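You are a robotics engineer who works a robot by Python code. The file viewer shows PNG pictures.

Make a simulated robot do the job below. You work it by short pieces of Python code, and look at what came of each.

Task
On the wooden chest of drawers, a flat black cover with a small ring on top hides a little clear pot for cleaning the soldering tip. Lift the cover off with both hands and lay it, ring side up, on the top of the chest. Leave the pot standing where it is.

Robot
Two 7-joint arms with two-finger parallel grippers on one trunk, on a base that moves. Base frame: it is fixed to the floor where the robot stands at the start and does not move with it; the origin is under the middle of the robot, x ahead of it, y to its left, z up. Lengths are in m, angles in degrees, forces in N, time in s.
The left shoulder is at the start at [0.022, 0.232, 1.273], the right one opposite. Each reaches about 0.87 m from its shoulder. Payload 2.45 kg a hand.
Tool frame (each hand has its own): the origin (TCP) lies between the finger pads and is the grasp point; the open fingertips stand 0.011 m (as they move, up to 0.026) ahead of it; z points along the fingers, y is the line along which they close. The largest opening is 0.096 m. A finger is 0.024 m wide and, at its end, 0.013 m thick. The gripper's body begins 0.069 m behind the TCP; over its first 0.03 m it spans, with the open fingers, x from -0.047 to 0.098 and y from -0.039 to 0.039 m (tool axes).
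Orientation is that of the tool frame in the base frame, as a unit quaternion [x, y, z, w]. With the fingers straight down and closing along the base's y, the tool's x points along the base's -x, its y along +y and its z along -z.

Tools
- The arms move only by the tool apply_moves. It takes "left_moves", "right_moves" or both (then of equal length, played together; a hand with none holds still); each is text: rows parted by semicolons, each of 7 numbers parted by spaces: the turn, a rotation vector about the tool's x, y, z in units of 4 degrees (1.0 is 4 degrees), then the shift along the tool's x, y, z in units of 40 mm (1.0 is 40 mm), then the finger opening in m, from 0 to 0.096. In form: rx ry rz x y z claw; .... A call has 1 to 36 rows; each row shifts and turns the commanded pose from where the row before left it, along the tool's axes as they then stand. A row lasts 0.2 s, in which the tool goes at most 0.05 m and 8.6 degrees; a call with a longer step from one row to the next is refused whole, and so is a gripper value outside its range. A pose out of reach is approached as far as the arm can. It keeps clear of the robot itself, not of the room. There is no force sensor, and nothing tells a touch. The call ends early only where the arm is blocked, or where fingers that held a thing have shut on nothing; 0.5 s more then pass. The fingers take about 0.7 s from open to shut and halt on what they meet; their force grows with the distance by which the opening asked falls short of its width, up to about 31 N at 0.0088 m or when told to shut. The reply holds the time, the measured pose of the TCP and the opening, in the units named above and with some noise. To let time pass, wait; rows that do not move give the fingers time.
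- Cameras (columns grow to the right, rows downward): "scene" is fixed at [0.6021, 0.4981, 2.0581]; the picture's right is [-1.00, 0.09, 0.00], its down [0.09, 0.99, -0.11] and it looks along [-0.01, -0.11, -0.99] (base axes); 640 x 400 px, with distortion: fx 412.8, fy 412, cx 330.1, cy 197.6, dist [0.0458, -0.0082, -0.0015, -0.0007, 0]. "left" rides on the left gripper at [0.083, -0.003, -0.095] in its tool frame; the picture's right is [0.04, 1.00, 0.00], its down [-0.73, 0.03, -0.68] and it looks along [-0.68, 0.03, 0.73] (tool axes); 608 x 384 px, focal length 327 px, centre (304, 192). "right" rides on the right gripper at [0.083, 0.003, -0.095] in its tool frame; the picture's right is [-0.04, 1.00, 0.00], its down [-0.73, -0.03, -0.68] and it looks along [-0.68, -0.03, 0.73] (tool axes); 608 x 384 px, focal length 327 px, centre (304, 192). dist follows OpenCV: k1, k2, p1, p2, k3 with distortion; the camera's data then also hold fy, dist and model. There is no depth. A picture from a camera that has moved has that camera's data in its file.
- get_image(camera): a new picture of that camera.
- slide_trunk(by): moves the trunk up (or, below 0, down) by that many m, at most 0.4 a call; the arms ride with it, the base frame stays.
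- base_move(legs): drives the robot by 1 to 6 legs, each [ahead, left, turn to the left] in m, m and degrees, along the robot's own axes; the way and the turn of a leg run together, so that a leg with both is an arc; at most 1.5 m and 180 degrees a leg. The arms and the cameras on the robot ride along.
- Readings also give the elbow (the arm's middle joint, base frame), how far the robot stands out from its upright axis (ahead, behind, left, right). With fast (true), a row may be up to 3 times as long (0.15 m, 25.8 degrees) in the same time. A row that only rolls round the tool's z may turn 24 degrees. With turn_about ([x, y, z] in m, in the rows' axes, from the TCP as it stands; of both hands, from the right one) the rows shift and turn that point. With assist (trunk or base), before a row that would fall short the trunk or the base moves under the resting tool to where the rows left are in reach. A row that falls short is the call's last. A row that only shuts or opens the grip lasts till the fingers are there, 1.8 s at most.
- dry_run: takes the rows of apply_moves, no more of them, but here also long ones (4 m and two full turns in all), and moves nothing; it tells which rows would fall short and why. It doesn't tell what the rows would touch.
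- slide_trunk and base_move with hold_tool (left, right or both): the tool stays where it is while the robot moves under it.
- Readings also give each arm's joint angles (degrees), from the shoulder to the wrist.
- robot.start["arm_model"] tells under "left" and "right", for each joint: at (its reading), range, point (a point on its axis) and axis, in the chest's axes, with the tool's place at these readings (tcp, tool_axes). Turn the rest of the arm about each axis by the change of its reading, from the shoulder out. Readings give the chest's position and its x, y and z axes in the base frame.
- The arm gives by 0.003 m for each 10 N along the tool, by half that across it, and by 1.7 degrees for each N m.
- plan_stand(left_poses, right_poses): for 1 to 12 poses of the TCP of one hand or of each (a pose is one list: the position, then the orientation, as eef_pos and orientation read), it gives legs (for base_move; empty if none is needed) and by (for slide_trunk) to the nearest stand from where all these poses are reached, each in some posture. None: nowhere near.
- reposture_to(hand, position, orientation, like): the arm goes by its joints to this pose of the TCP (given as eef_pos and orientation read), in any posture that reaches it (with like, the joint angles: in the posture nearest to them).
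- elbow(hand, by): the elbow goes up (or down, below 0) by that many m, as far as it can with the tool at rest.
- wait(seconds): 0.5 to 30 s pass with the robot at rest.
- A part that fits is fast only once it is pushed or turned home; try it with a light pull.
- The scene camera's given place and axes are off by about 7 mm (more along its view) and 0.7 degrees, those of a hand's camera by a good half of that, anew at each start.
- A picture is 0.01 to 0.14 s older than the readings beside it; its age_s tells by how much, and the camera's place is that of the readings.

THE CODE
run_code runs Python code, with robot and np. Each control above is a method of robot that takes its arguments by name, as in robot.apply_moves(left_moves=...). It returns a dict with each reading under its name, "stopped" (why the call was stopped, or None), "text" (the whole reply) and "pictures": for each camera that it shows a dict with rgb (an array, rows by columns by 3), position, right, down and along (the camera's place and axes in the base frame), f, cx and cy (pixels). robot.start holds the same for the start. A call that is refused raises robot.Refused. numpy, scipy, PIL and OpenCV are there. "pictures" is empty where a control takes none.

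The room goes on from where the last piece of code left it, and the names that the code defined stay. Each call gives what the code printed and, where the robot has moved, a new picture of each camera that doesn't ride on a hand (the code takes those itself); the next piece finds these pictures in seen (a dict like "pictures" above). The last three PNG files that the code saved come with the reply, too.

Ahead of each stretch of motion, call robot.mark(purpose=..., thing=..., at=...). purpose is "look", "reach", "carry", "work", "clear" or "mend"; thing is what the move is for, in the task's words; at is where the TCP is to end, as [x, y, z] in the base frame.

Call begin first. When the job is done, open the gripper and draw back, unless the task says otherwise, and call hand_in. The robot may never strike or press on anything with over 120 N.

Request:
begin()

```text
The code runs in /workdir/runs/start0.
time_s: 0.0
left_eef_pos: [0.3371, 0.3629, 1.1503]
left_orientation: [0.0, 1.0, 0.0, -0.001]
left_gripper_width: 0.096
left_joint angles: [52.4, 74.3, -29.7, 127.5, -83.6, 114.2, -130.7]
left_elbow: [0.1193, 0.5601, 1.2275]
right_eef_pos: [0.4486, 0.0593, 1.2267]
right_orientation: [0.0, 1.0, -0.001, -0.001]
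right_gripper_width: 0.096
right_joint angles: [93.1, 2.6, -64.8, 82.3, 89.1, -115.3, 80.0]
right_elbow: [0.3674, -0.2228, 1.3051]
trunk travel left (down, up): [-0.44, 0.127]
robot x, y, heading: [0.0002, -0.0003, 0.1]
stands out: [0.496, 0.275, 0.64, 0.297]
chest position: [0.0046, 0.0035, 1.2729]
chest axes: [[0.9999, 0.0, -0.0122], [0.0, 1.0, -0.0029], [0.0122, 0.0029, 0.9999]]
at 0 s; pictures: scene
```

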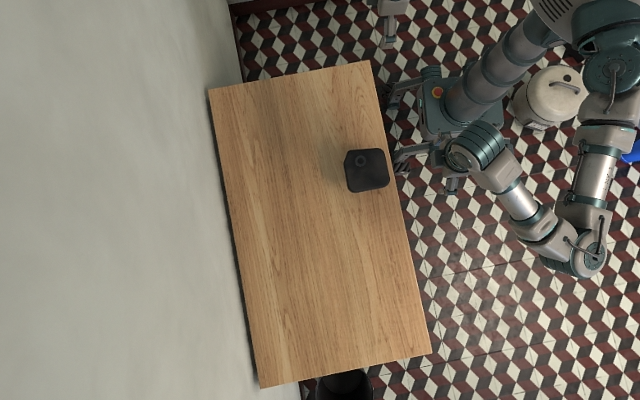

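```python
from PIL import Image
import cv2
print({k:(v if k not in('pictures','text') else '') for k,v in robot.start.items()})
P={}
for c in ['scene','left','right']:
    r=robot.get_image(camera=c)
    P[c]=r['pictures'][c]
    print(c,{k:v for k,v in P[c].items() if k!='rgb'})
im=Image.fromarray(P['scene']['rgb'])
im.crop((320,120,420,220)).resize((1000,1000),Image.BICUBIC).save('s.png')
for c in ['left','right']:
    Image.fromarray(P[c]['rgb']).resize((1216,768),Image.BICUBIC).save(c+'.png')
```

```text
{'stopped': None, 'text': '', 'time_s': 0.0, 'left_eef_pos': [0.3371, 0.3629, 1.1503], 'left_orientation': [0.0, 1.0, 0.0, -0.001], 'left_gripper_width': 0.096, 'left_joint angles': [52.4, 74.3, -29.7, 127.5, -83.6, 114.2, -130.7], 'left_elbow': [0.1193, 0.5601, 1.2275], 'right_eef_pos': [0.4486, 0.0593, 1.2267], 'right_orientation': [0.0, 1.0, -0.001, -0.001], 'right_gripper_width': 0.096, 'right_joint angles': [93.1, 2.6, -64.8, 82.3, 89.1, -115.3, 80.0], 'right_elbow': [0.3674, -0.2228, 1.3051], 'trunk travel left (down, up)': [-0.44, 0.127], 'robot x, y, heading': [0.0002, -0.0003, 0.1], 'stands out': [0.496, 0.275, 0.64, 0.297], 'chest position': [0.0046, 0.0035, 1.2729], 'chest axes': [[0.9999, 0.0, -0.0122], [0.0, 1.0, -0.0029], [0.0122, 0.0029, 0.9999]], 'pictures': '', 'arm_model': {'left': {'at': [52.37, 74.34, -29.72, 127.51, -83.63, 114.17, -130.7], 'range': [[-66.0, 170.0], [-23.0, 147.0], [-147.0, 147.0], [2.0, 144.0], [-164.0, 164.0], [-115.0, 115.0], [-172.0, 172.0]], 'point': [[0.0156, 0.1578, 0.0017], [0.0156, 0.2287, 0.0019], [0.0376, 0.3279, -0.0147], [0.1167, 0.5553, -0.0413], [0.1984, 0.5057, 0.0042], [0.3253, 0.3563, 0.0935], [0.3261, 0.3565, 0.0385]], 'axis': [[0.0, -1.0, -0.0029], [0.6079, -0.0022, 0.794], [-0.2143, -0.9633, 0.1614], [0.3626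, -0.2319, -0.9027], [-0.589, 0.6936, -0.4147], [0.758, 0.6521, 0.0141], [-0.0145, -0.0048, 0.9999]], 'slides': [False, False, False, False, False, False, False], 'tcp': [0.3283, 0.3573, -0.113], 'tool_axes': [[-0.9999, -0.0001, -0.0145], [-0.0001, 1.0, 0.0048], [0.0145, 0.0048, -0.9999]]}, 'right': {'at': [93.15, 2.61, -64.8, 82.28, 89.12, -115.32, 80.03], 'range': [[-66.0, 170.0], [-23.0, 147.0], [-147.0, 147.0], [2.0, 144.0], [-164.0, 164.0], [-115.0, 115.0], [-172.0, 172.0]], 'point': [[0.0156, -0.165, 0.0008], [0.0156, -0.236, 0.0006], [0.1183, -0.2407, 0.0066], [0.3583, -0.2242, 0.0336], [0.4036, -0.1392, 0.0776], [0.4359, 0.0521, 0.1711], [0.4367, 0.0524, 0.1161]], 'axis': [[0.0, -1.0, -0.0029], [0.0584, 0.0029, -0.9983], [0.9973, -0.0456, 0.0582], [-0.0721, -0.4279, 0.9009], [0.1501, 0.8883, 0.434], [0.9848, -0.1731, 0.0137], [0.0147, 0.0045, -0.9999]], 'slides': [False, False, False, False, False, False, False], 'tcp': [0.4389, 0.053, -0.0355], 'tool_axes': [[-0.9999, -0.0001, -0.0147], [-0.0001, 1.0, 0.0045], [0.0147, 0.0045, -0.9999]]}}}
scene {'position': array([0.6021, 0.4981, 2.0581]), 'right': array([-0.9955,  0.0943,  0.    ]), 'down': array([ 0.0938,  0.9897, -0.1079]), 'along': array([-0.0102, -0.1074, -0.9942]), 'f': 412.8, 'cx': 330.1, 'cy': 197.6, 'fy': 412.0, 'dist': array([ 0.0458, -0.0082, -0.0015, -0.0007,  0.    ]), 'model': 'radial', 'age_s': 0.105}
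left {'position': array([0.2548, 0.3612, 1.2458]), 'right': array([-0.039 ,  0.9992, -0.0013]), 'down': array([0.7346, 0.0295, 0.6778]), 'along': array([ 0.6773,  0.0255, -0.7352]), 'f': 327.0, 'cx': 304.0, 'cy': 192.0, 'age_s': 0.104}
right {'position': array([0.3658, 0.0642, 1.3241]), 'right': array([3.940e-02, 9.992e-01, 5.000e-04]), 'down': array([ 0.7345, -0.0293,  0.6781]), 'along': array([ 0.6775, -0.0262, -0.735 ]), 'f': 327.0, 'cx': 304.0, 'cy': 192.0, 'age_s': 0.098}
at 0 s; pictures: s.png, left.png, right.png
```

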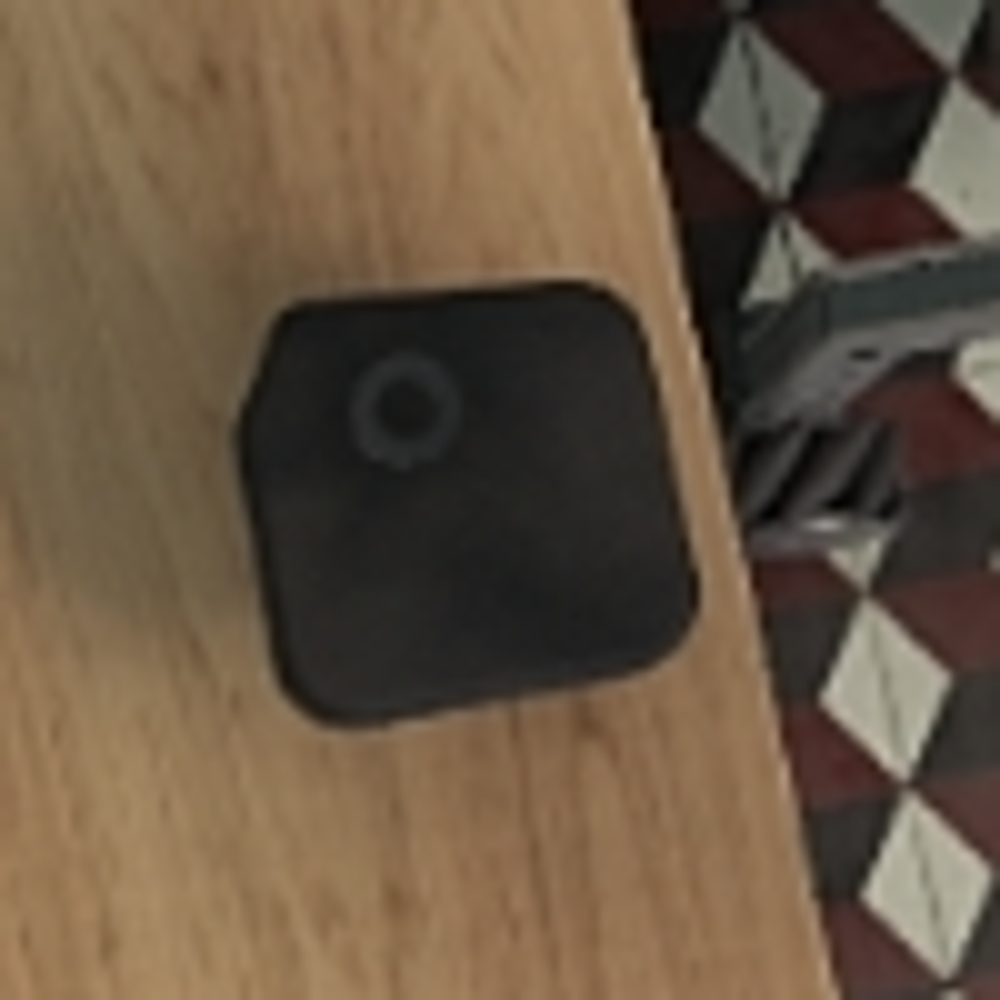

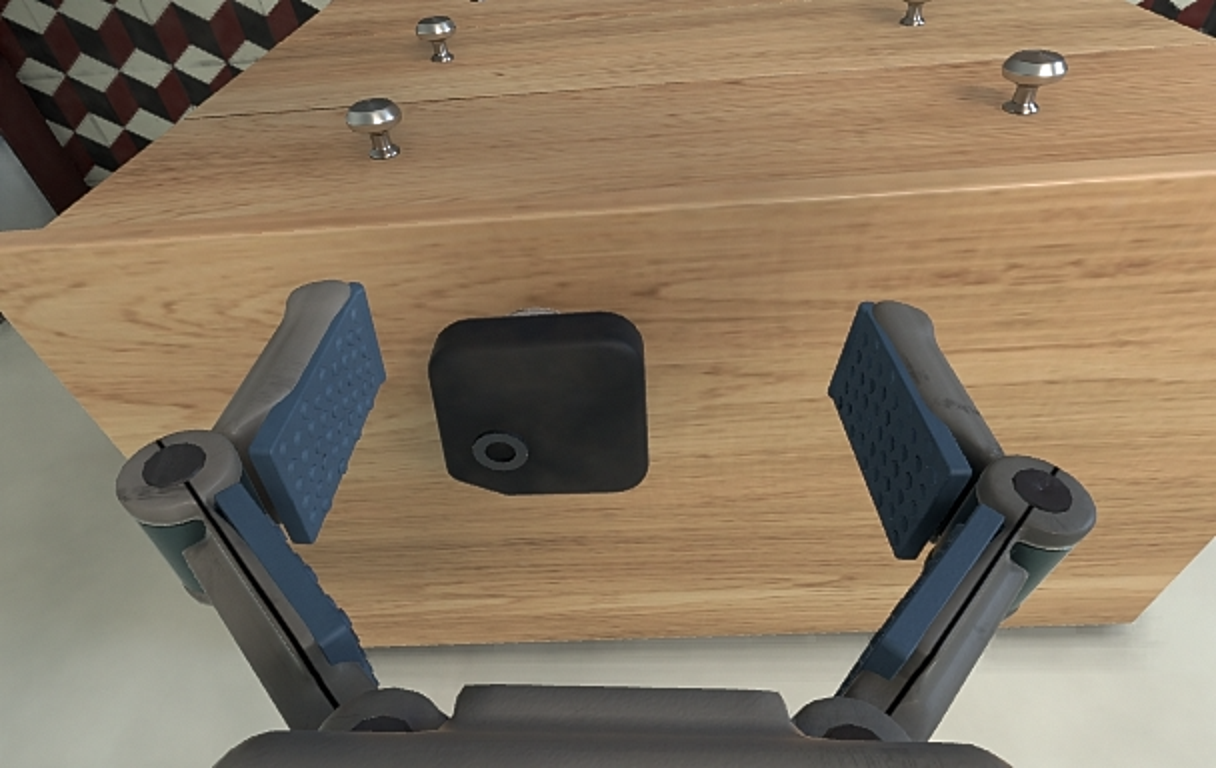

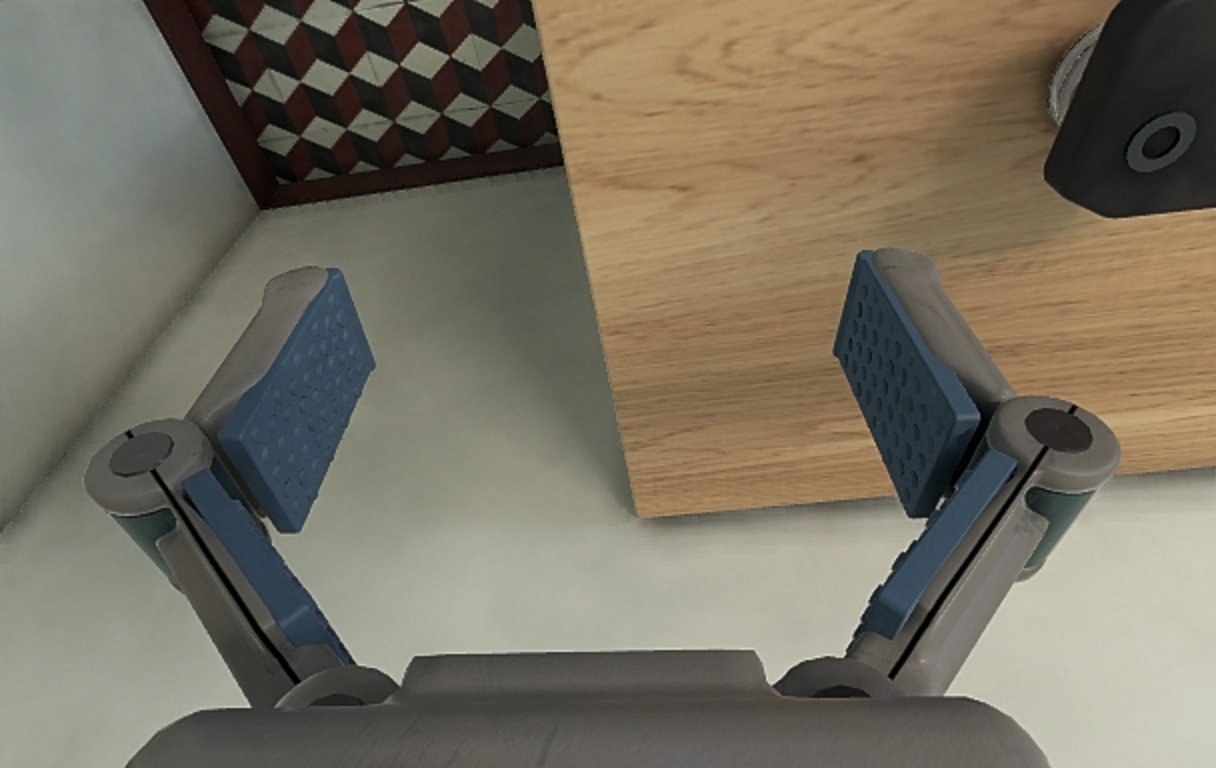

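```python
def ray(p,u,v):
    if 'dist' in p:
        K=np.array([[p['f'],0,p['cx']],[0,p['fy'],p['cy']],[0,0,1]])
        x,y=cv2.undistortPoints(np.array([[[u,v]]],float),K,p['dist'])[0,0]
    else:
        x,y=(u-p['cx'])/p['f'],(v-p['cy'])/p['f']
    d=p['right']*x+p['down']*y+p['along']
    return np.array(p['position']),d/np.linalg.norm(d)
def proj(p,X):
    X=np.atleast_2d(X)-p['position']
    c=np.stack([X@p['right'],X@p['down'],X@p['along']],1)
    K=np.array([[p['f'],0,p['cx']],[0,p.get('fy',p['f']),p['cy']],[0,0,1]])
    return cv2.projectPoints(c,np.zeros(3),np.zeros(3),K,p.get('dist',np.zeros(5)))[0][:,0]
def tri(obs):
    A=np.zeros((3,3));b=np.zeros(3)
    R=[ray(*o) for o in obs]
    for o,d in R:
        M=np.eye(3)-np.outer(d,d);A+=M;b+=M@o
    X=np.linalg.solve(A,b)
    return X,[round(float(np.linalg.norm(np.cross(X-o,d))),4) for o,d in R]
def onz(p,u,v,z):
    o,d=ray(p,u,v);return o+d*(z-o[2])/d[2]
np.set_printoptions(precision=4,suppress=True)
S,L,R_=P['scene'],P['left'],P['right']
print('ring',tri([(S,360.1,160.5),(L,249.7,225.2),(R_,580.2,70.7)]))
print('ring LR',tri([(L,249.7,225.2),(R_,580.2,70.7)]))
print('ring SL',tri([(S,360.1,160.5),(L,249.7,225.2)]))
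print('ring SR',tri([(S,360.1,160.5),(R_,580.2,70.7)]))
print('far right corner',tri([(S,208,89),(R_,319,259)]))
print('far left corner',tri([(S,260.5,389),(L,566,311)]))
def crop(p,box,s,name,gam=1):
    a=(255*(p['rgb']/255.)**gam).astype(np.uint8)
    Image.fromarray(a).crop(box).resize(((box[2]-box[0])*s,(box[3]-box[1])*s),Image.BICUBIC).save(name)
crop(L,(200,140,340,260),8,'l.png',0.55)
crop(R_,(488,0,608,120),8,'r.png',0.55)
crop(S,(320,120,420,220),10,'s.png',0.55)
```

```text
ring (array([0.5022, 0.3095, 1.0294]), [0.0106, 0.0069, 0.0058])
ring LR (array([0.4997, 0.3155, 1.0278]), [0.0024, 0.0024])
ring SL (array([0.507 , 0.3075, 1.0257]), [0.0081, 0.0081])
ring SR (array([0.5011, 0.3043, 1.0344]), [0.0073, 0.0073])
far right corner (array([0.8901, 0.062 , 0.9559]), [0.0127, 0.0127])
far left corner (array([0.8084, 0.8575, 0.9508]), [0.0081, 0.0081])
at 0 s; pictures: l.png, r.png, s.png
```

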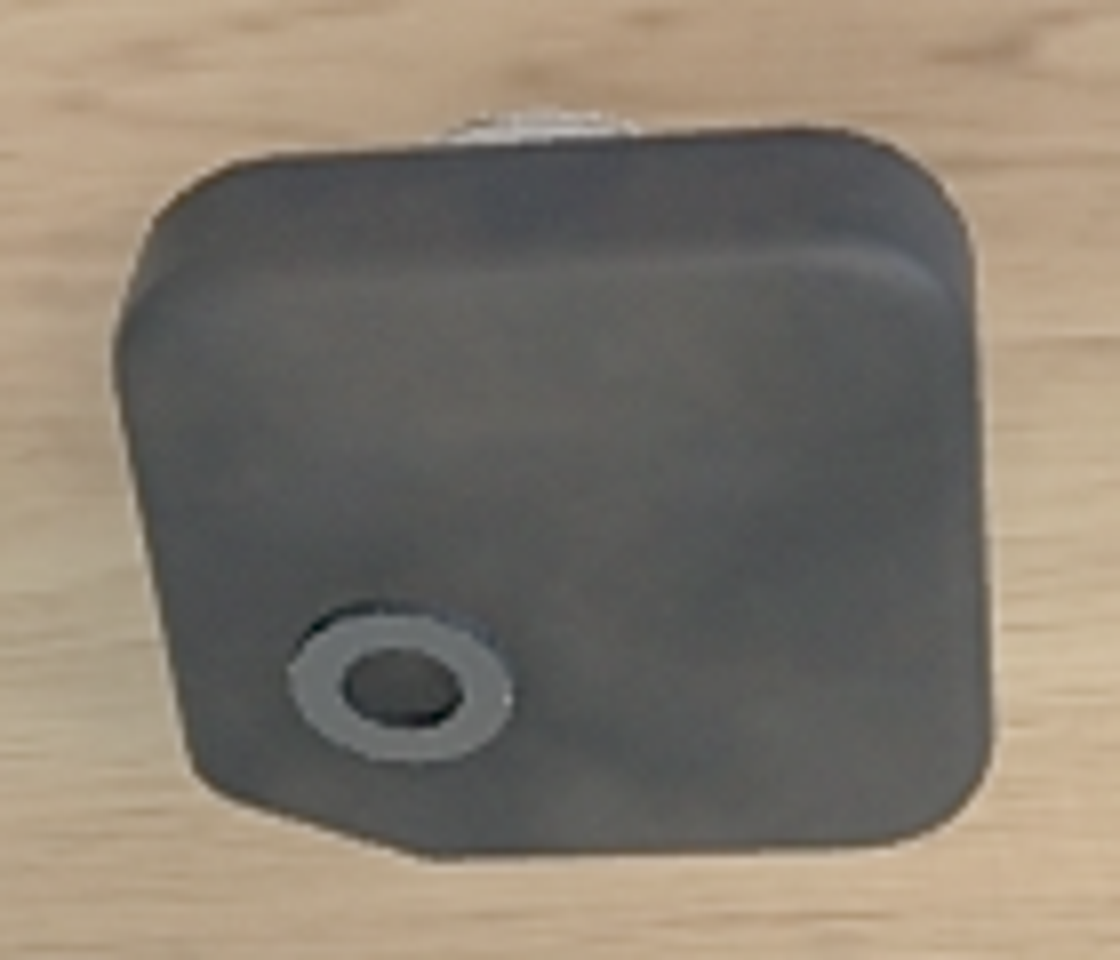

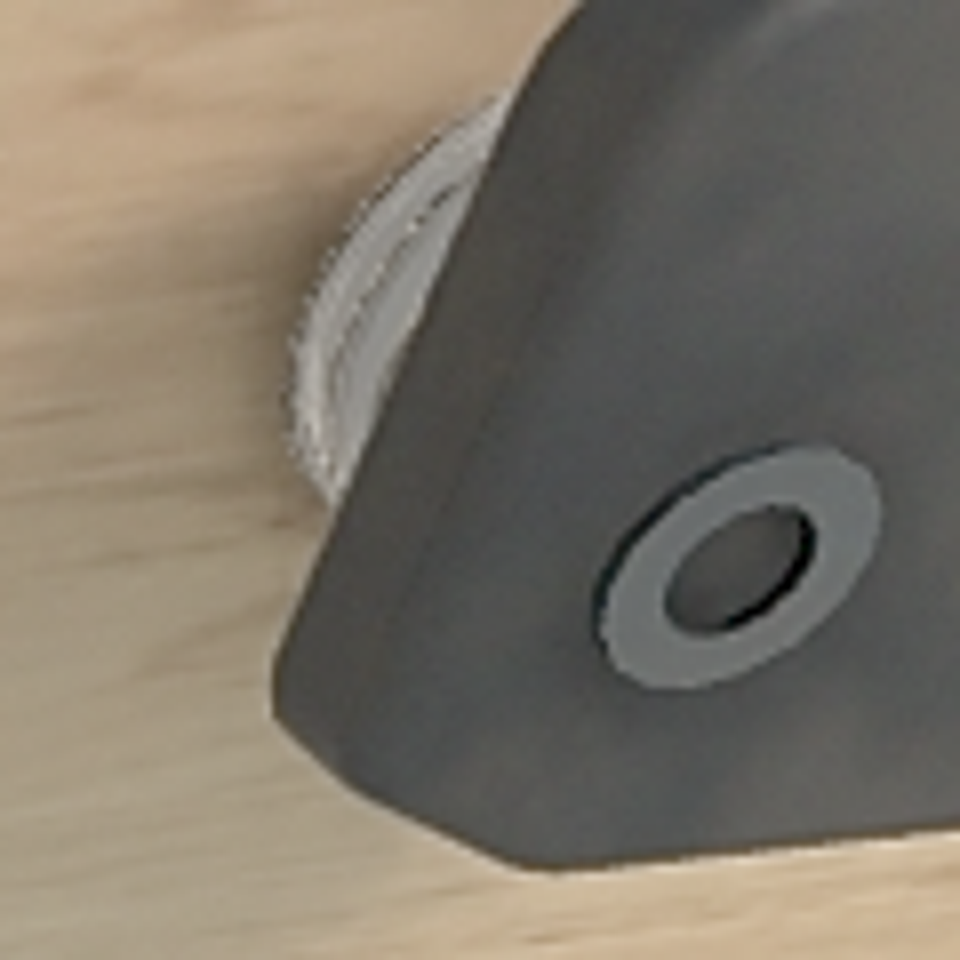

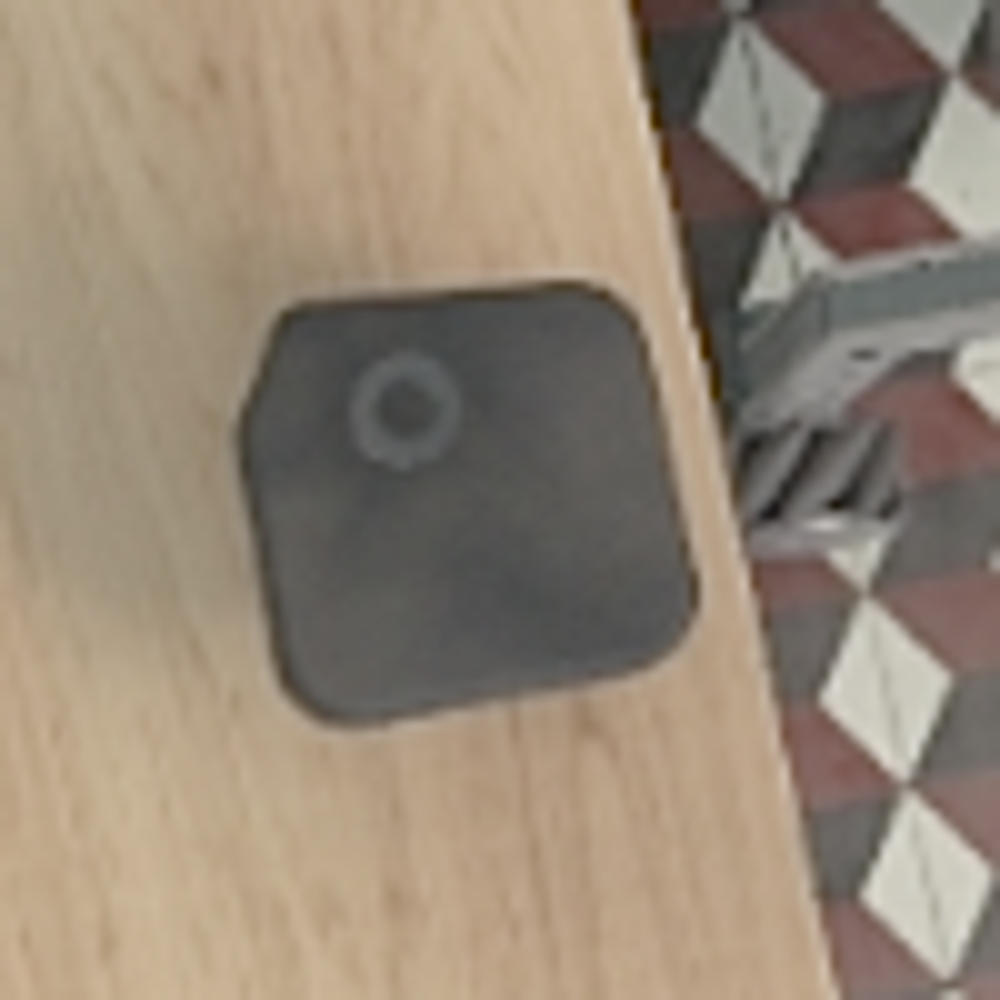

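```python
def avg(c,n=6):
    ps=[robot.get_image(camera=c)['pictures'][c] for _ in range(n)]
    p=dict(ps[0]);p['rgb']=np.mean([q['rgb'] for q in ps],0).astype(np.uint8)
    for k in['position','right','down','along']:p[k]=np.mean([q[k] for q in ps],0)
    return p
S,L,R_=avg('scene'),avg('left'),avg('right')
def rect(p,z,x0,x1,y0,y1,res):
    xs=np.arange(x1,x0,-res);ys=np.arange(y1,y0,-res)
    X,Y=np.meshgrid(xs,ys,indexing='ij')
    W=np.stack([X.ravel(),Y.ravel(),np.full(X.size,z)],1)
    uv=proj(p,W).reshape(X.shape+(2,)).astype(np.float32)
    return cv2.remap(p['rgb'],uv[...,0],uv[...,1],cv2.INTER_CUBIC)
ims=[rect(p,0.965,0.35,0.92,0.0,0.5,0.001) for p in(S,L,R_)]
Image.fromarray(np.hstack(ims)).save('a.png')
ims=[(255*(rect(p,1.026,0.40,0.56,0.26,0.42,0.0003)/255.)**.55).astype(np.uint8) for p in(S,L,R_)]
Image.fromarray(np.hstack(ims)).save('b.png')
crop(S,(360,0,640,300),4,'c.png',0.7)
```

```text
at 0 s; pictures: a.png, b.png, c.png
```

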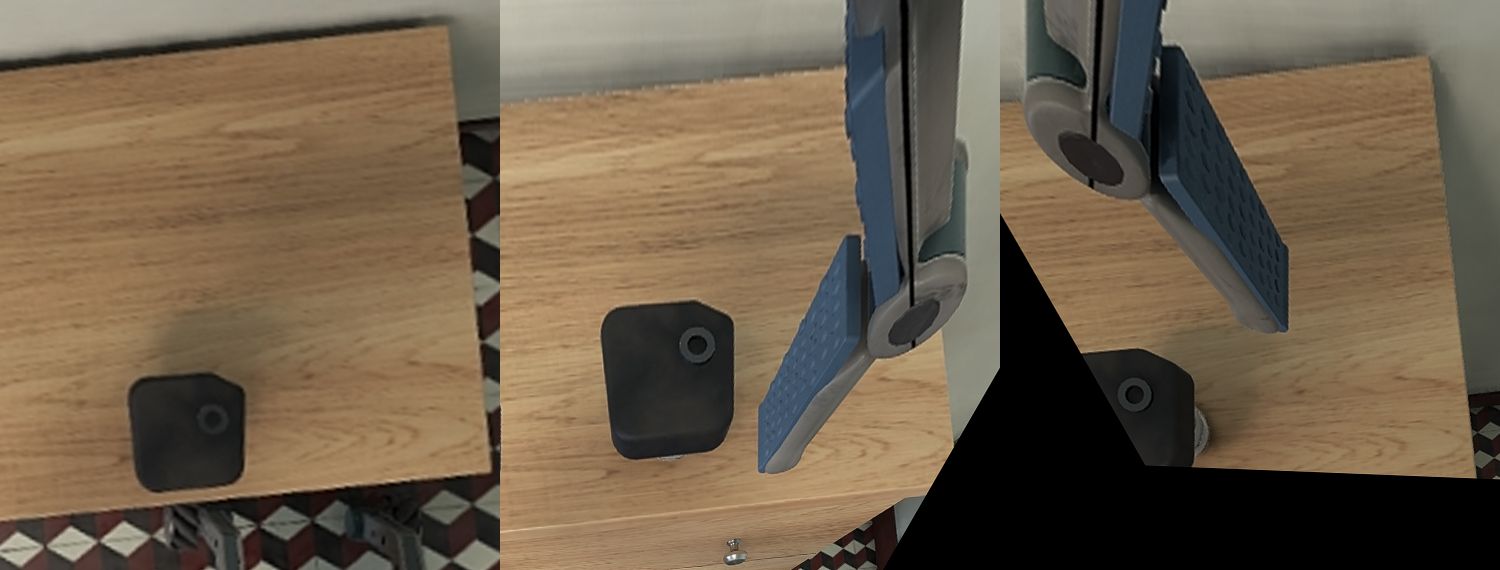

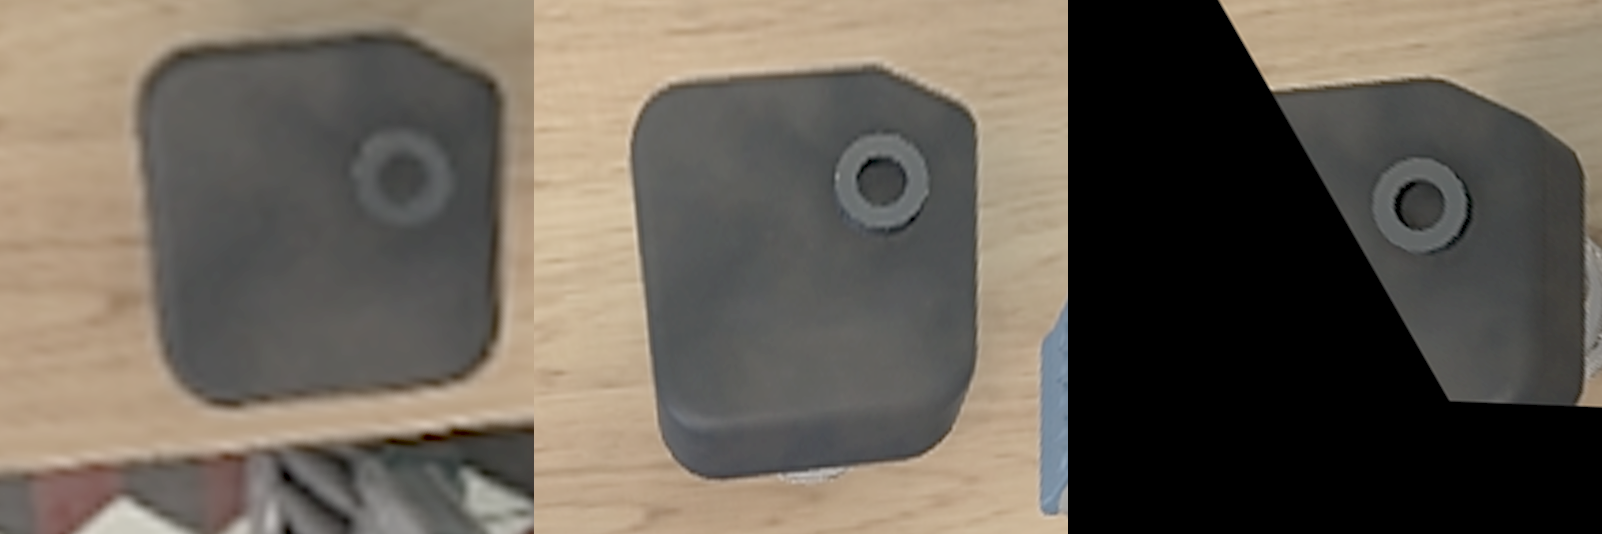

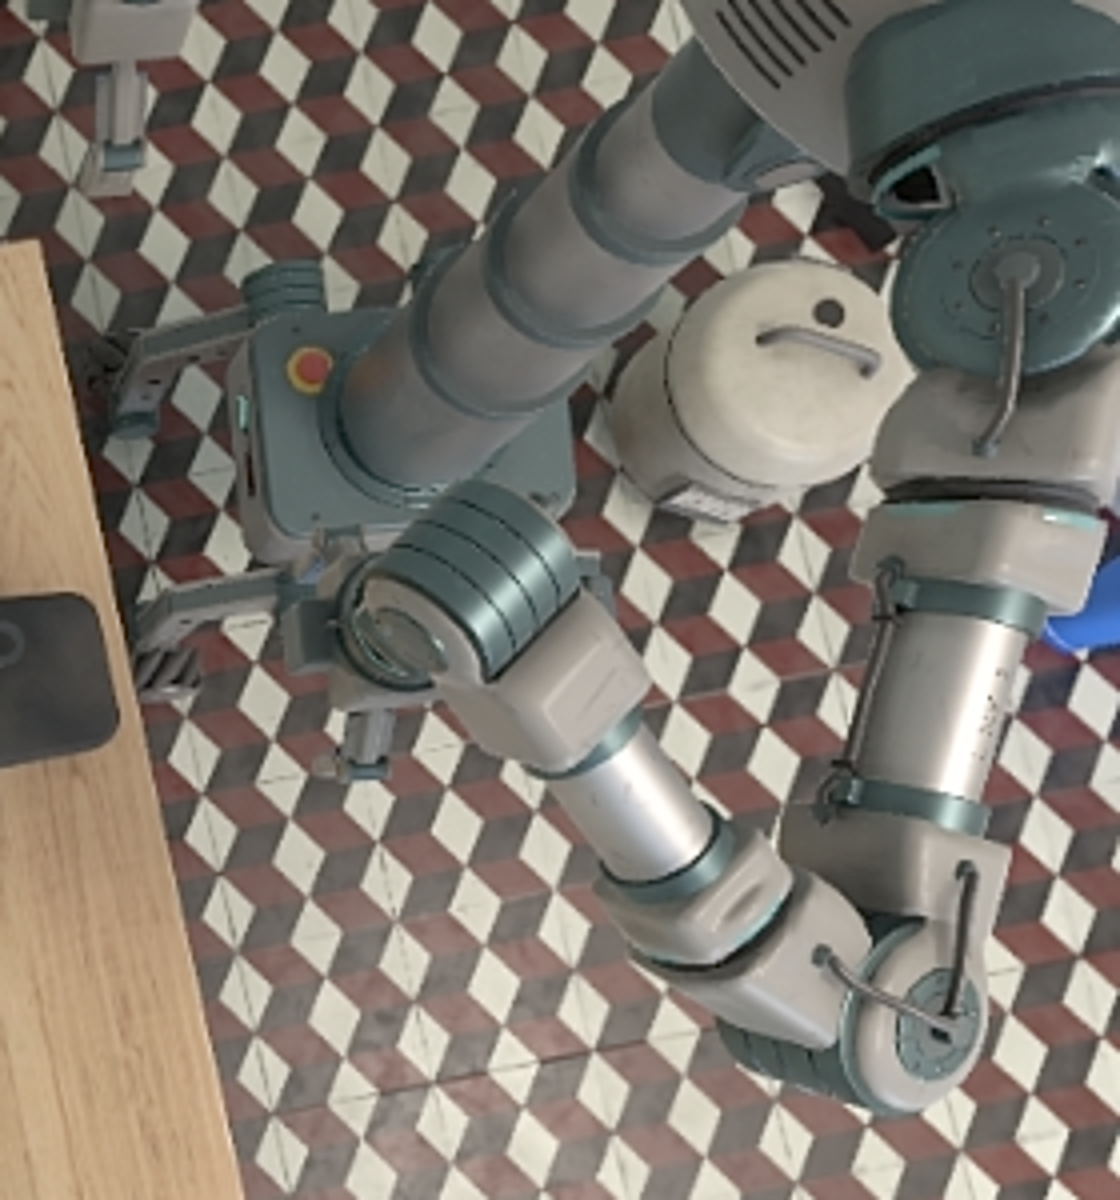

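```python
from scipy.spatial.transform import Rotation as Rot
from scipy.optimize import least_squares
def woodmask(p):
    a=p['rgb'].astype(int)
    m=((a[...,0]-a[...,2])>40)&(a[...,1]>70)
    return cv2.erode(m.astype(np.uint8),np.ones((5,5),np.uint8))
def hp(im,s=1.2):
    g=cv2.cvtColor(im,cv2.COLOR_RGB2GRAY).astype(np.float32)
    return cv2.GaussianBlur(g,(0,0),s)-cv2.GaussianBlur(g,(0,0),8)
def match(p,q,z,box=(0.35,0.92,0.0,0.9),res=0.001,h=25,sr=35,thr=0.6,step=25,s=1.2):
    x0,x1,y0,y1=box
    A,B=[hp(rect(k,z,*box,res),s) for k in(p,q)]
    MA,MB=[rect(dict(k,rgb=woodmask(k)*255),z,*box,res)>200 for k in(p,q)]
    out=[]
    for i in range(h+sr,A.shape[0]-h-sr,step):
        for j in range(h+sr,A.shape[1]-h-sr,step):
            if not MA[i-h:i+h+1,j-h:j+h+1].all():continue
            c=cv2.matchTemplate(B[i-h-sr:i+h+sr+1,j-h-sr:j+h+sr+1],A[i-h:i+h+1,j-h:j+h+1],cv2.TM_CCOEFF_NORMED)
            a,b=np.unravel_index(c.argmax(),c.shape)
            if c[a,b]<thr or a in(0,2*sr) or b in (0,2*sr):continue
            i2,j2=i+a-sr,j+b-sr
            if not MB[i2-h:i2+h+1,j2-h:j2+h+1].all():continue
            da=0.5*(c[a-1,b]-c[a+1,b])/(c[a-1,b]-2*c[a,b]+c[a+1,b]);db=0.5*(c[a,b-1]-c[a,b+1])/(c[a,b-1]-2*c[a,b]+c[a,b+1])
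            X=np.array([x1-i*res,y1-j*res,z]);Y=np.array([x1-(i2+da)*res,y1-(j2+db)*res,z])
            out.append((proj(p,X)[0],proj(q,Y)[0],c[a,b],X,Y-X))
    return out
M={}
cams=dict(S=S,L=L,R=R_)
for a,b in['LR','LS','RS']:
    M[a+b]=match(cams[a],cams[b],0.96,thr=0.7)
    print(a,b,len(M[a+b]))
    for m in M[a+b][::max(1,len(M[a+b])//8)]:print('  ',m[3],m[4],round(float(m[2]),2),tri([(cams[a],*m[0]),(cams[b],*m[1])]))
```

```text
L R 24
   [0.81  0.265 0.96 ] [ 0.0018 -0.0262  0.    ] 0.72 (array([0.851 , 0.2554, 0.9338]), [0.005, 0.005])
   [0.81 0.19 0.96] [-0.0002 -0.0108  0.    ] 0.93 (array([0.8254, 0.184 , 0.9498]), [0.0022, 0.0022])
   [0.785 0.19  0.96 ] [-0.0002 -0.0108  0.    ] 0.93 (array([0.7997, 0.184 , 0.9498]), [0.0022, 0.0022])
   [0.735 0.19  0.96 ] [-0.0006 -0.0095  0.    ] 0.86 (array([0.7461, 0.1847, 0.9512]), [0.0021, 0.0021])
   [0.685 0.465 0.96 ] [-0.0001 -0.0255  0.    ] 0.74 (array([0.711 , 0.4697, 0.937 ]), [0.0052, 0.0052])
   [0.685 0.39  0.96 ] [-0.0017 -0.008   0.    ] 0.95 (array([0.6911, 0.3897, 0.9537]), [0.002, 0.002])
   [0.66 0.39 0.96] [-0.0018 -0.0083  0.    ] 0.95 (array([0.6657, 0.3896, 0.9536]), [0.0021, 0.0021])
   [0.51 0.09 0.96] [-0.0017 -0.012   0.    ] 0.97 (array([0.5155, 0.0799, 0.9497]), [0.0032, 0.0032])
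L S 141
   [0.81 0.29 0.96] [ 0.0228 -0.0218  0.    ] 0.81 (array([0.8348, 0.2766, 0.9492]), [0.0104, 0.0104])
   [0.785 0.215 0.96 ] [ 0.0217 -0.0252  0.    ] 0.92 (array([0.8097, 0.1976, 0.9485]), [0.0106, 0.0106])
   [0.76  0.215 0.96 ] [ 0.0208 -0.0246  0.    ] 0.88 (array([0.7836, 0.1978, 0.9484]), [0.0103, 0.0103])
   [0.735 0.24  0.96 ] [ 0.0197 -0.0233  0.    ] 0.93 (array([0.7569, 0.2243, 0.9487]), [0.0102, 0.0102])
   [0.71 0.24 0.96] [ 0.0184 -0.0216  0.    ] 0.87 (array([0.7304, 0.2252, 0.9487]), [0.0094, 0.0094])
   [0.685 0.215 0.96 ] [ 0.0173 -0.0225  0.    ] 0.89 (array([0.7046, 0.1989, 0.9484]), [0.0094, 0.0094])
   [0.635 0.49  0.96 ] [ 0.017  -0.0122  0.    ] 0.9 (array([0.6494, 0.4858, 0.9517]), [0.0086, 0.0086])
   [0.51  0.665 0.96 ] [ 0.0142 -0.0046  0.    ] 0.96 (array([0.5193, 0.6661, 0.9535]), [0.0065, 0.0065])
   [0.46 0.44 0.96] [ 0.0107 -0.0121  0.    ] 0.93 (array([0.4671, 0.4346, 0.9542]), [0.0076, 0.0076])
R S 80
   [0.81 0.24 0.96] [ 0.023  -0.0146  0.    ] 0.88 (array([0.8263, 0.2346, 0.9559]), [0.012, 0.012])
   [0.785 0.115 0.96 ] [ 0.0216 -0.0191  0.    ] 0.89 (array([0.8011, 0.1062, 0.9554]), [0.0125, 0.0125])
   [0.71  0.165 0.96 ] [ 0.0188 -0.0157  0.    ] 0.89 (array([0.7225, 0.1582, 0.9569]), [0.0113, 0.0113])
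   [0.685 0.09  0.96 ] [ 0.0172 -0.0176  0.    ] 0.9 (array([0.6969, 0.0816, 0.9564]), [0.0112, 0.0112])
   [0.635 0.365 0.96 ] [ 0.0181 -0.0073  0.    ] 0.95 (array([0.6456, 0.363 , 0.9569]), [0.0094, 0.0094])
   [0.61  0.115 0.96 ] [ 0.0148 -0.0163  0.    ] 0.89 (array([0.6185, 0.1076, 0.9595]), [0.0105, 0.0105])
   [0.56 0.09 0.96] [ 0.0124 -0.0156  0.    ] 0.95 (array([0.5666, 0.083 , 0.9611]), [0.0096, 0.0096])
   [0.51 0.14 0.96] [ 0.0116 -0.0135  0.    ] 0.89 (array([0.5155, 0.134 , 0.9639]), [0.0087, 0.0087])
at 0 s; pictures: none, as the robot has not moved
```

```python
def corr(p,d):
    Rm=np.stack([p['right'],p['down'],p['along']],1)
    R2=Rm@Rot.from_rotvec(d[3:]).as_matrix()
    return dict(p,position=p['position']+Rm@d[:3],right=R2[:,0],down=R2[:,1],along=R2[:,2])
def onzs(p,uv,z):
    uv=np.atleast_2d(np.array(uv,float))
    if 'dist' in p:
        K=np.array([[p['f'],0,p['cx']],[0,p['fy'],p['cy']],[0,0,1]])
        xy=cv2.undistortPoints(uv[:,None,:],K,p['dist'])[:,0]
    else: xy=(uv-[p['cx'],p['cy']])/p['f']
    d=xy[:,:1]*p['right']+xy[:,1:]*p['down']+p['along']
    return p['position']+d*((z-p['position'][2])/d[:,2:])
ringobs=dict(S=(360.1,160.5),L=(249.7,225.4),R=(580.2,70.5))
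sig=dict(S=[.005,.005,.01]+[np.radians(.6)]*3,L=[.003]*3+[np.radians(.35)]*3,R=[.003]*3+[np.radians(.35)]*3)
def res(x):
    C={k:corr(cams[k],x[6*i:6*i+6]) for i,k in enumerate('SLR')}
    r=[x[6*i:6*i+6]/sig[k] for i,k in enumerate('SLR')]
    for ab,ms in M.items():
        ms=[m for m in ms if m[2]>0.85]
        X=onzs(C[ab[0]],[m[0] for m in ms],x[18])
        r.append((proj(C[ab[1]],X)-np.array([m[1] for m in ms])).ravel()/0.5)
    for k in 'SLR': r.append((proj(C[k],x[19:22])[0]-ringobs[k])/0.4)
    return np.concatenate(r)
sol=least_squares(res,np.r_[np.zeros(18),.953,.5,.315,1.028],loss='soft_l1',f_scale=2)
x=sol.x;sd=np.sqrt(np.diag(np.linalg.inv(sol.jac.T@sol.jac)))
print(x[:18].reshape(3,6),x[18:],sd[18:],np.std(sol.fun))
D={k:x[6*i:6*i+6] for i,k in enumerate('SLR')}
C={k:corr(cams[k],D[k]) for k in 'SLR'}
zt=x[21]-0.003
ims=[(255*(rect(C[k],zt,0.40,0.56,0.26,0.42,0.0003)/255.)**.55).astype(np.uint8) for k in 'SLR']
Image.fromarray(np.hstack(ims)).save('b.png')
print('chest',onzs(C['S'],[(208,89),(369.5,59.5),(432,353),(260.5,389)],x[18]))
```

```text
[[-0.0003 -0.0014  0.0053 -0.0163  0.0055 -0.0077]
 [ 0.0008 -0.002  -0.0028  0.0011 -0.002   0.0001]
 [ 0.      0.0023  0.0023 -0.002  -0.0026  0.0028]] [0.9482 0.5038 0.3153 1.0245] [0.004  0.0027 0.0023 0.0035] 0.3530561147089516
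chest [[0.892  0.0699 0.9482]
 [0.4447 0.0233 0.9482]
 [0.3594 0.8208 0.9482]
 [0.8062 0.8699 0.9482]]
at 0 s; pictures: b.png
```

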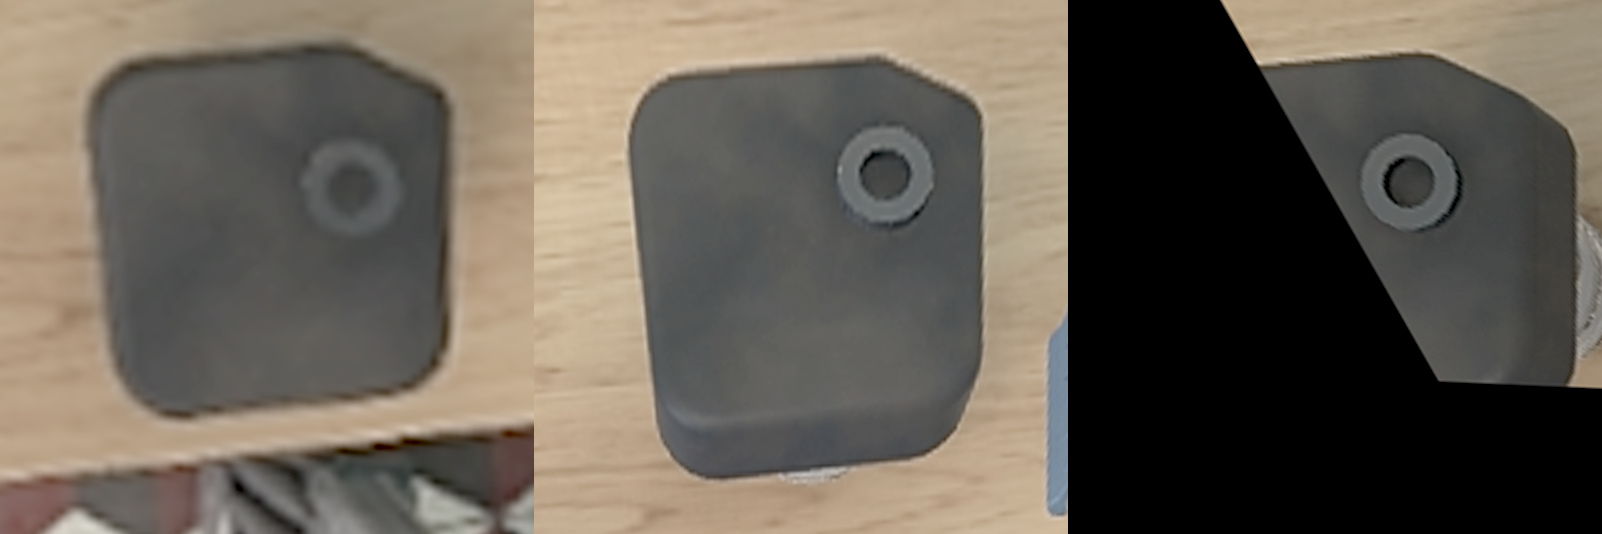

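```python
from scipy.spatial.transform import Slerp
def handR(side,yaw,tilt):
    # tool x -> base -y (turned by yaw); fingers lean inward by tilt
    R0=np.array([[0,-1,0],[-1,0,0],[0,0,-1.]]).T
    s=-1 if side=='left' else 1
    return Rot.from_euler('z',yaw,degrees=True)*Rot.from_euler('x',s*tilt,degrees=True)*Rot.from_matrix(R0)
RL,RR=handR('left',6.1,16),handR('right',-0.3,15)
print(RL.as_matrix(),RR.as_matrix())
def rows(p0,R0,ps,Rs,ws):
    out=[]
    for p,Rr,w in zip(ps,Rs,ws):
        rv=np.degrees((R0.inv()*Rr).as_rotvec())/4;d=R0.inv().apply(p-p0)/0.04
        out.append(' '.join('%.5f'%v for v in[*rv,*d,w]));p0,R0=p,Rr
    return ';'.join(out)
def ease(n,a=0.25):
    t=(np.arange(n)+.5)/n;v=np.minimum(1,np.minimum(t,1-t)/a);return np.cumsum(v)/v.sum()
def line(p0,R0,w0,p1,R1,w1,n):
    s=np.clip(ease(n),0,1);sl=Slerp([0,1],Rot.concatenate([R0,R1]))
    return rows(p0,R0,[p0+(p1-p0)*k for k in s],[sl(k) for k in s],[w0+(w1-w0)*min(1,(i+1)/6) for i in range(n)])
def pose(r,h):return np.array(r[h+'_eef_pos']),Rot.from_quat(r[h+'_orientation'])
st=robot.get_image(camera='scene')
print(st.keys())
st=robot.start
cL,cR=np.array([0.484,0.3875,1.011]),np.array([0.489,0.285,1.011])
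gL=cL-RL.apply([0.012,0,0.024]);gR=cR-RR.apply([-0.012,0,0.024])
print(gL,gR)
r=robot.dry_run(left_moves=line(*pose(st,'left'),.096,gL,RL,.03,16),right_moves=line(*pose(st,'right'),.096,gR,RR,.03,16))
print(r['text'])
dp=np.array([0.115,-0.06,-0.052])
print(robot.plan_stand(left_poses=[[*gL,*RL.as_quat()],[*(gL+dp),*RL.as_quat()]],right_poses=[[*gR,*RR.as_quat()],[*(gR+dp),*RR.as_quat()]])['text'])
```

```text
[[ 0.1021 -0.9943  0.0293]
 [-0.9558 -0.1063 -0.2741]
 [ 0.2756 -0.     -0.9613]] [[-0.0051 -1.      0.0014]
 [-0.9659  0.0052  0.2588]
 [-0.2588  0.     -0.9659]]
dict_keys(['stopped', 'text', 'taken', 'pictures'])
[0.4821 0.4055 1.0308] [0.4889 0.2672 1.0311]
right hand would fall short: row 15 (row 15: joint 2 at its end (1 is at the shoulder); short by 0.007 m and 2.0 degrees; no clear posture reaches the last pose from here; it does with the base 0.1 m ahead and 0.0 to the left; it does with the tool turned by [0.0, -14.0, -4.0] degrees about the base axes; with assist the robot looks for a place from which the rows are in reach)
legs: [[0.15, 0.075, 0.0]]
by: -0.1
at 0 s; pictures: scene
```

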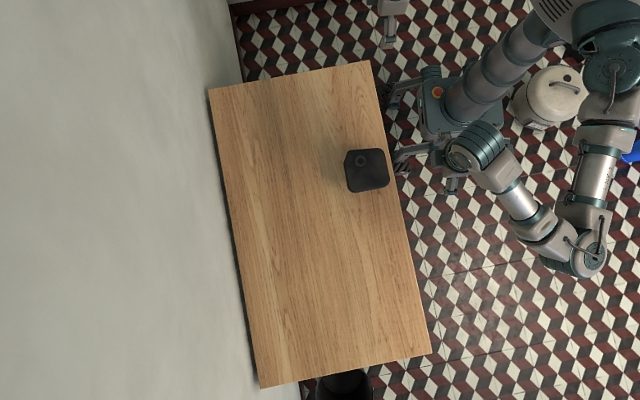

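```python
for sh in ([0.02,0.2,0],[0.02,0.24,0],[0.0,0.24,0],[0.02,0.3,0]):
  for dp in ([0.12,-0.05,-0.052],[0.13,0,-0.052]):
    sh=np.array(sh);dp=np.array(dp);mv={}
    for h,g,Rr,s in(('left',gL,RL,1),('right',gR,RR,-1)):
        g=g-sh-[0,s*.004,0]
        a=line(*pose(st,h),.096,g+[0,s*.03,.03],Rr,.03,16)
        b=rows(g+[0,s*.03,.03],Rr,[g+[0,s*.01,0],g,g+[0,0,.04],g+[dp[0]/2,dp[1]/2,.04],g+[dp[0],dp[1],.02],g+dp,g+dp+[0,s*.03,0],g+dp+[-.05,s*.06,.12]],[Rr]*8,[.03]*8)
        mv[h+'_moves']=a+';'+b
    r=robot.dry_run(**mv);print(sh,dp,r['text'])
print(r)
```

```text
[0.02 0.2  0.  ] [ 0.12  -0.05  -0.052] every row is in reach
[0.02 0.2  0.  ] [ 0.13   0.    -0.052] every row is in reach
[0.02 0.24 0.  ] [ 0.12  -0.05  -0.052] every row is in reach
[0.02 0.24 0.  ] [ 0.13   0.    -0.052] every row is in reach
[0.   0.24 0.  ] [ 0.12  -0.05  -0.052] every row is in reach
[0.   0.24 0.  ] [ 0.13   0.    -0.052] every row is in reach
[0.02 0.3  0.  ] [ 0.12  -0.05  -0.052] every row is in reach
[0.02 0.3  0.  ] [ 0.13   0.    -0.052] every row is in reach
{'stopped': None, 'text': 'every row is in reach', 'every row is in reach': '', 'pictures': {}}
at 0 s; pictures: scene
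```

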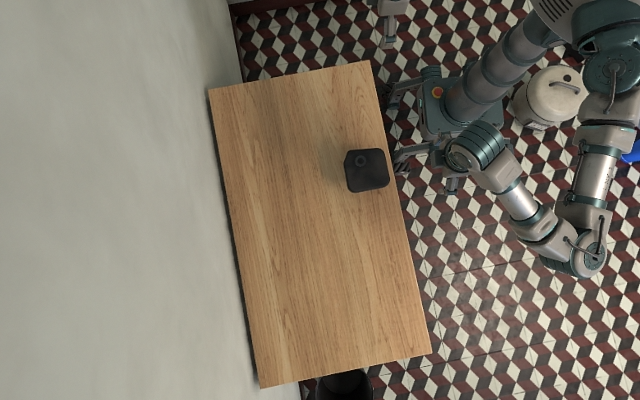

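```python
robot.mark(purpose='reach',thing='flat black cover',at=[0.469,0.269,1.227])
st=robot.base_move(legs=[[0.02,0.21,0]])
print(st['text'])
S1,L1,R1=avg('scene'),avg('left'),avg('right')
crop(L1,(0,0,608,384),2,'l.png',0.8);crop(R1,(0,0,608,384),2,'r.png',0.8)
```

```text
time_s: 2.2
left_eef_pos: [0.3554, 0.5768, 1.1492]
left_orientation: [-0.001, 1.0, -0.001, -0.002]
left_gripper_width: 0.096
left_joint angles: [52.2, 74.6, -29.7, 127.4, -83.6, 114.0, -130.9]
left_elbow: [0.1426, 0.7706, 1.2306]
right_eef_pos: [0.4676, 0.2731, 1.2271]
right_orientation: [-0.001, 1.0, -0.003, -0.001]
right_gripper_width: 0.096
right_joint angles: [93.2, 2.3, -64.9, 82.0, 89.1, -115.4, 80.0]
right_elbow: [0.3828, -0.0105, 1.3007]
trunk travel left (down, up): [-0.44, 0.127]
robot x, y, heading: [0.0213, 0.2071, 0.2]
stands out: [0.496, 0.289, 0.642, 0.295]
chest position: [0.0264, 0.2157, 1.272]
chest axes: [[0.9999, 0.0002, -0.0121], [-0.0002, 1.0, -0.004], [0.0121, 0.004, 0.9999]]
at 2 s; pictures: scene, l.png, r.png
```

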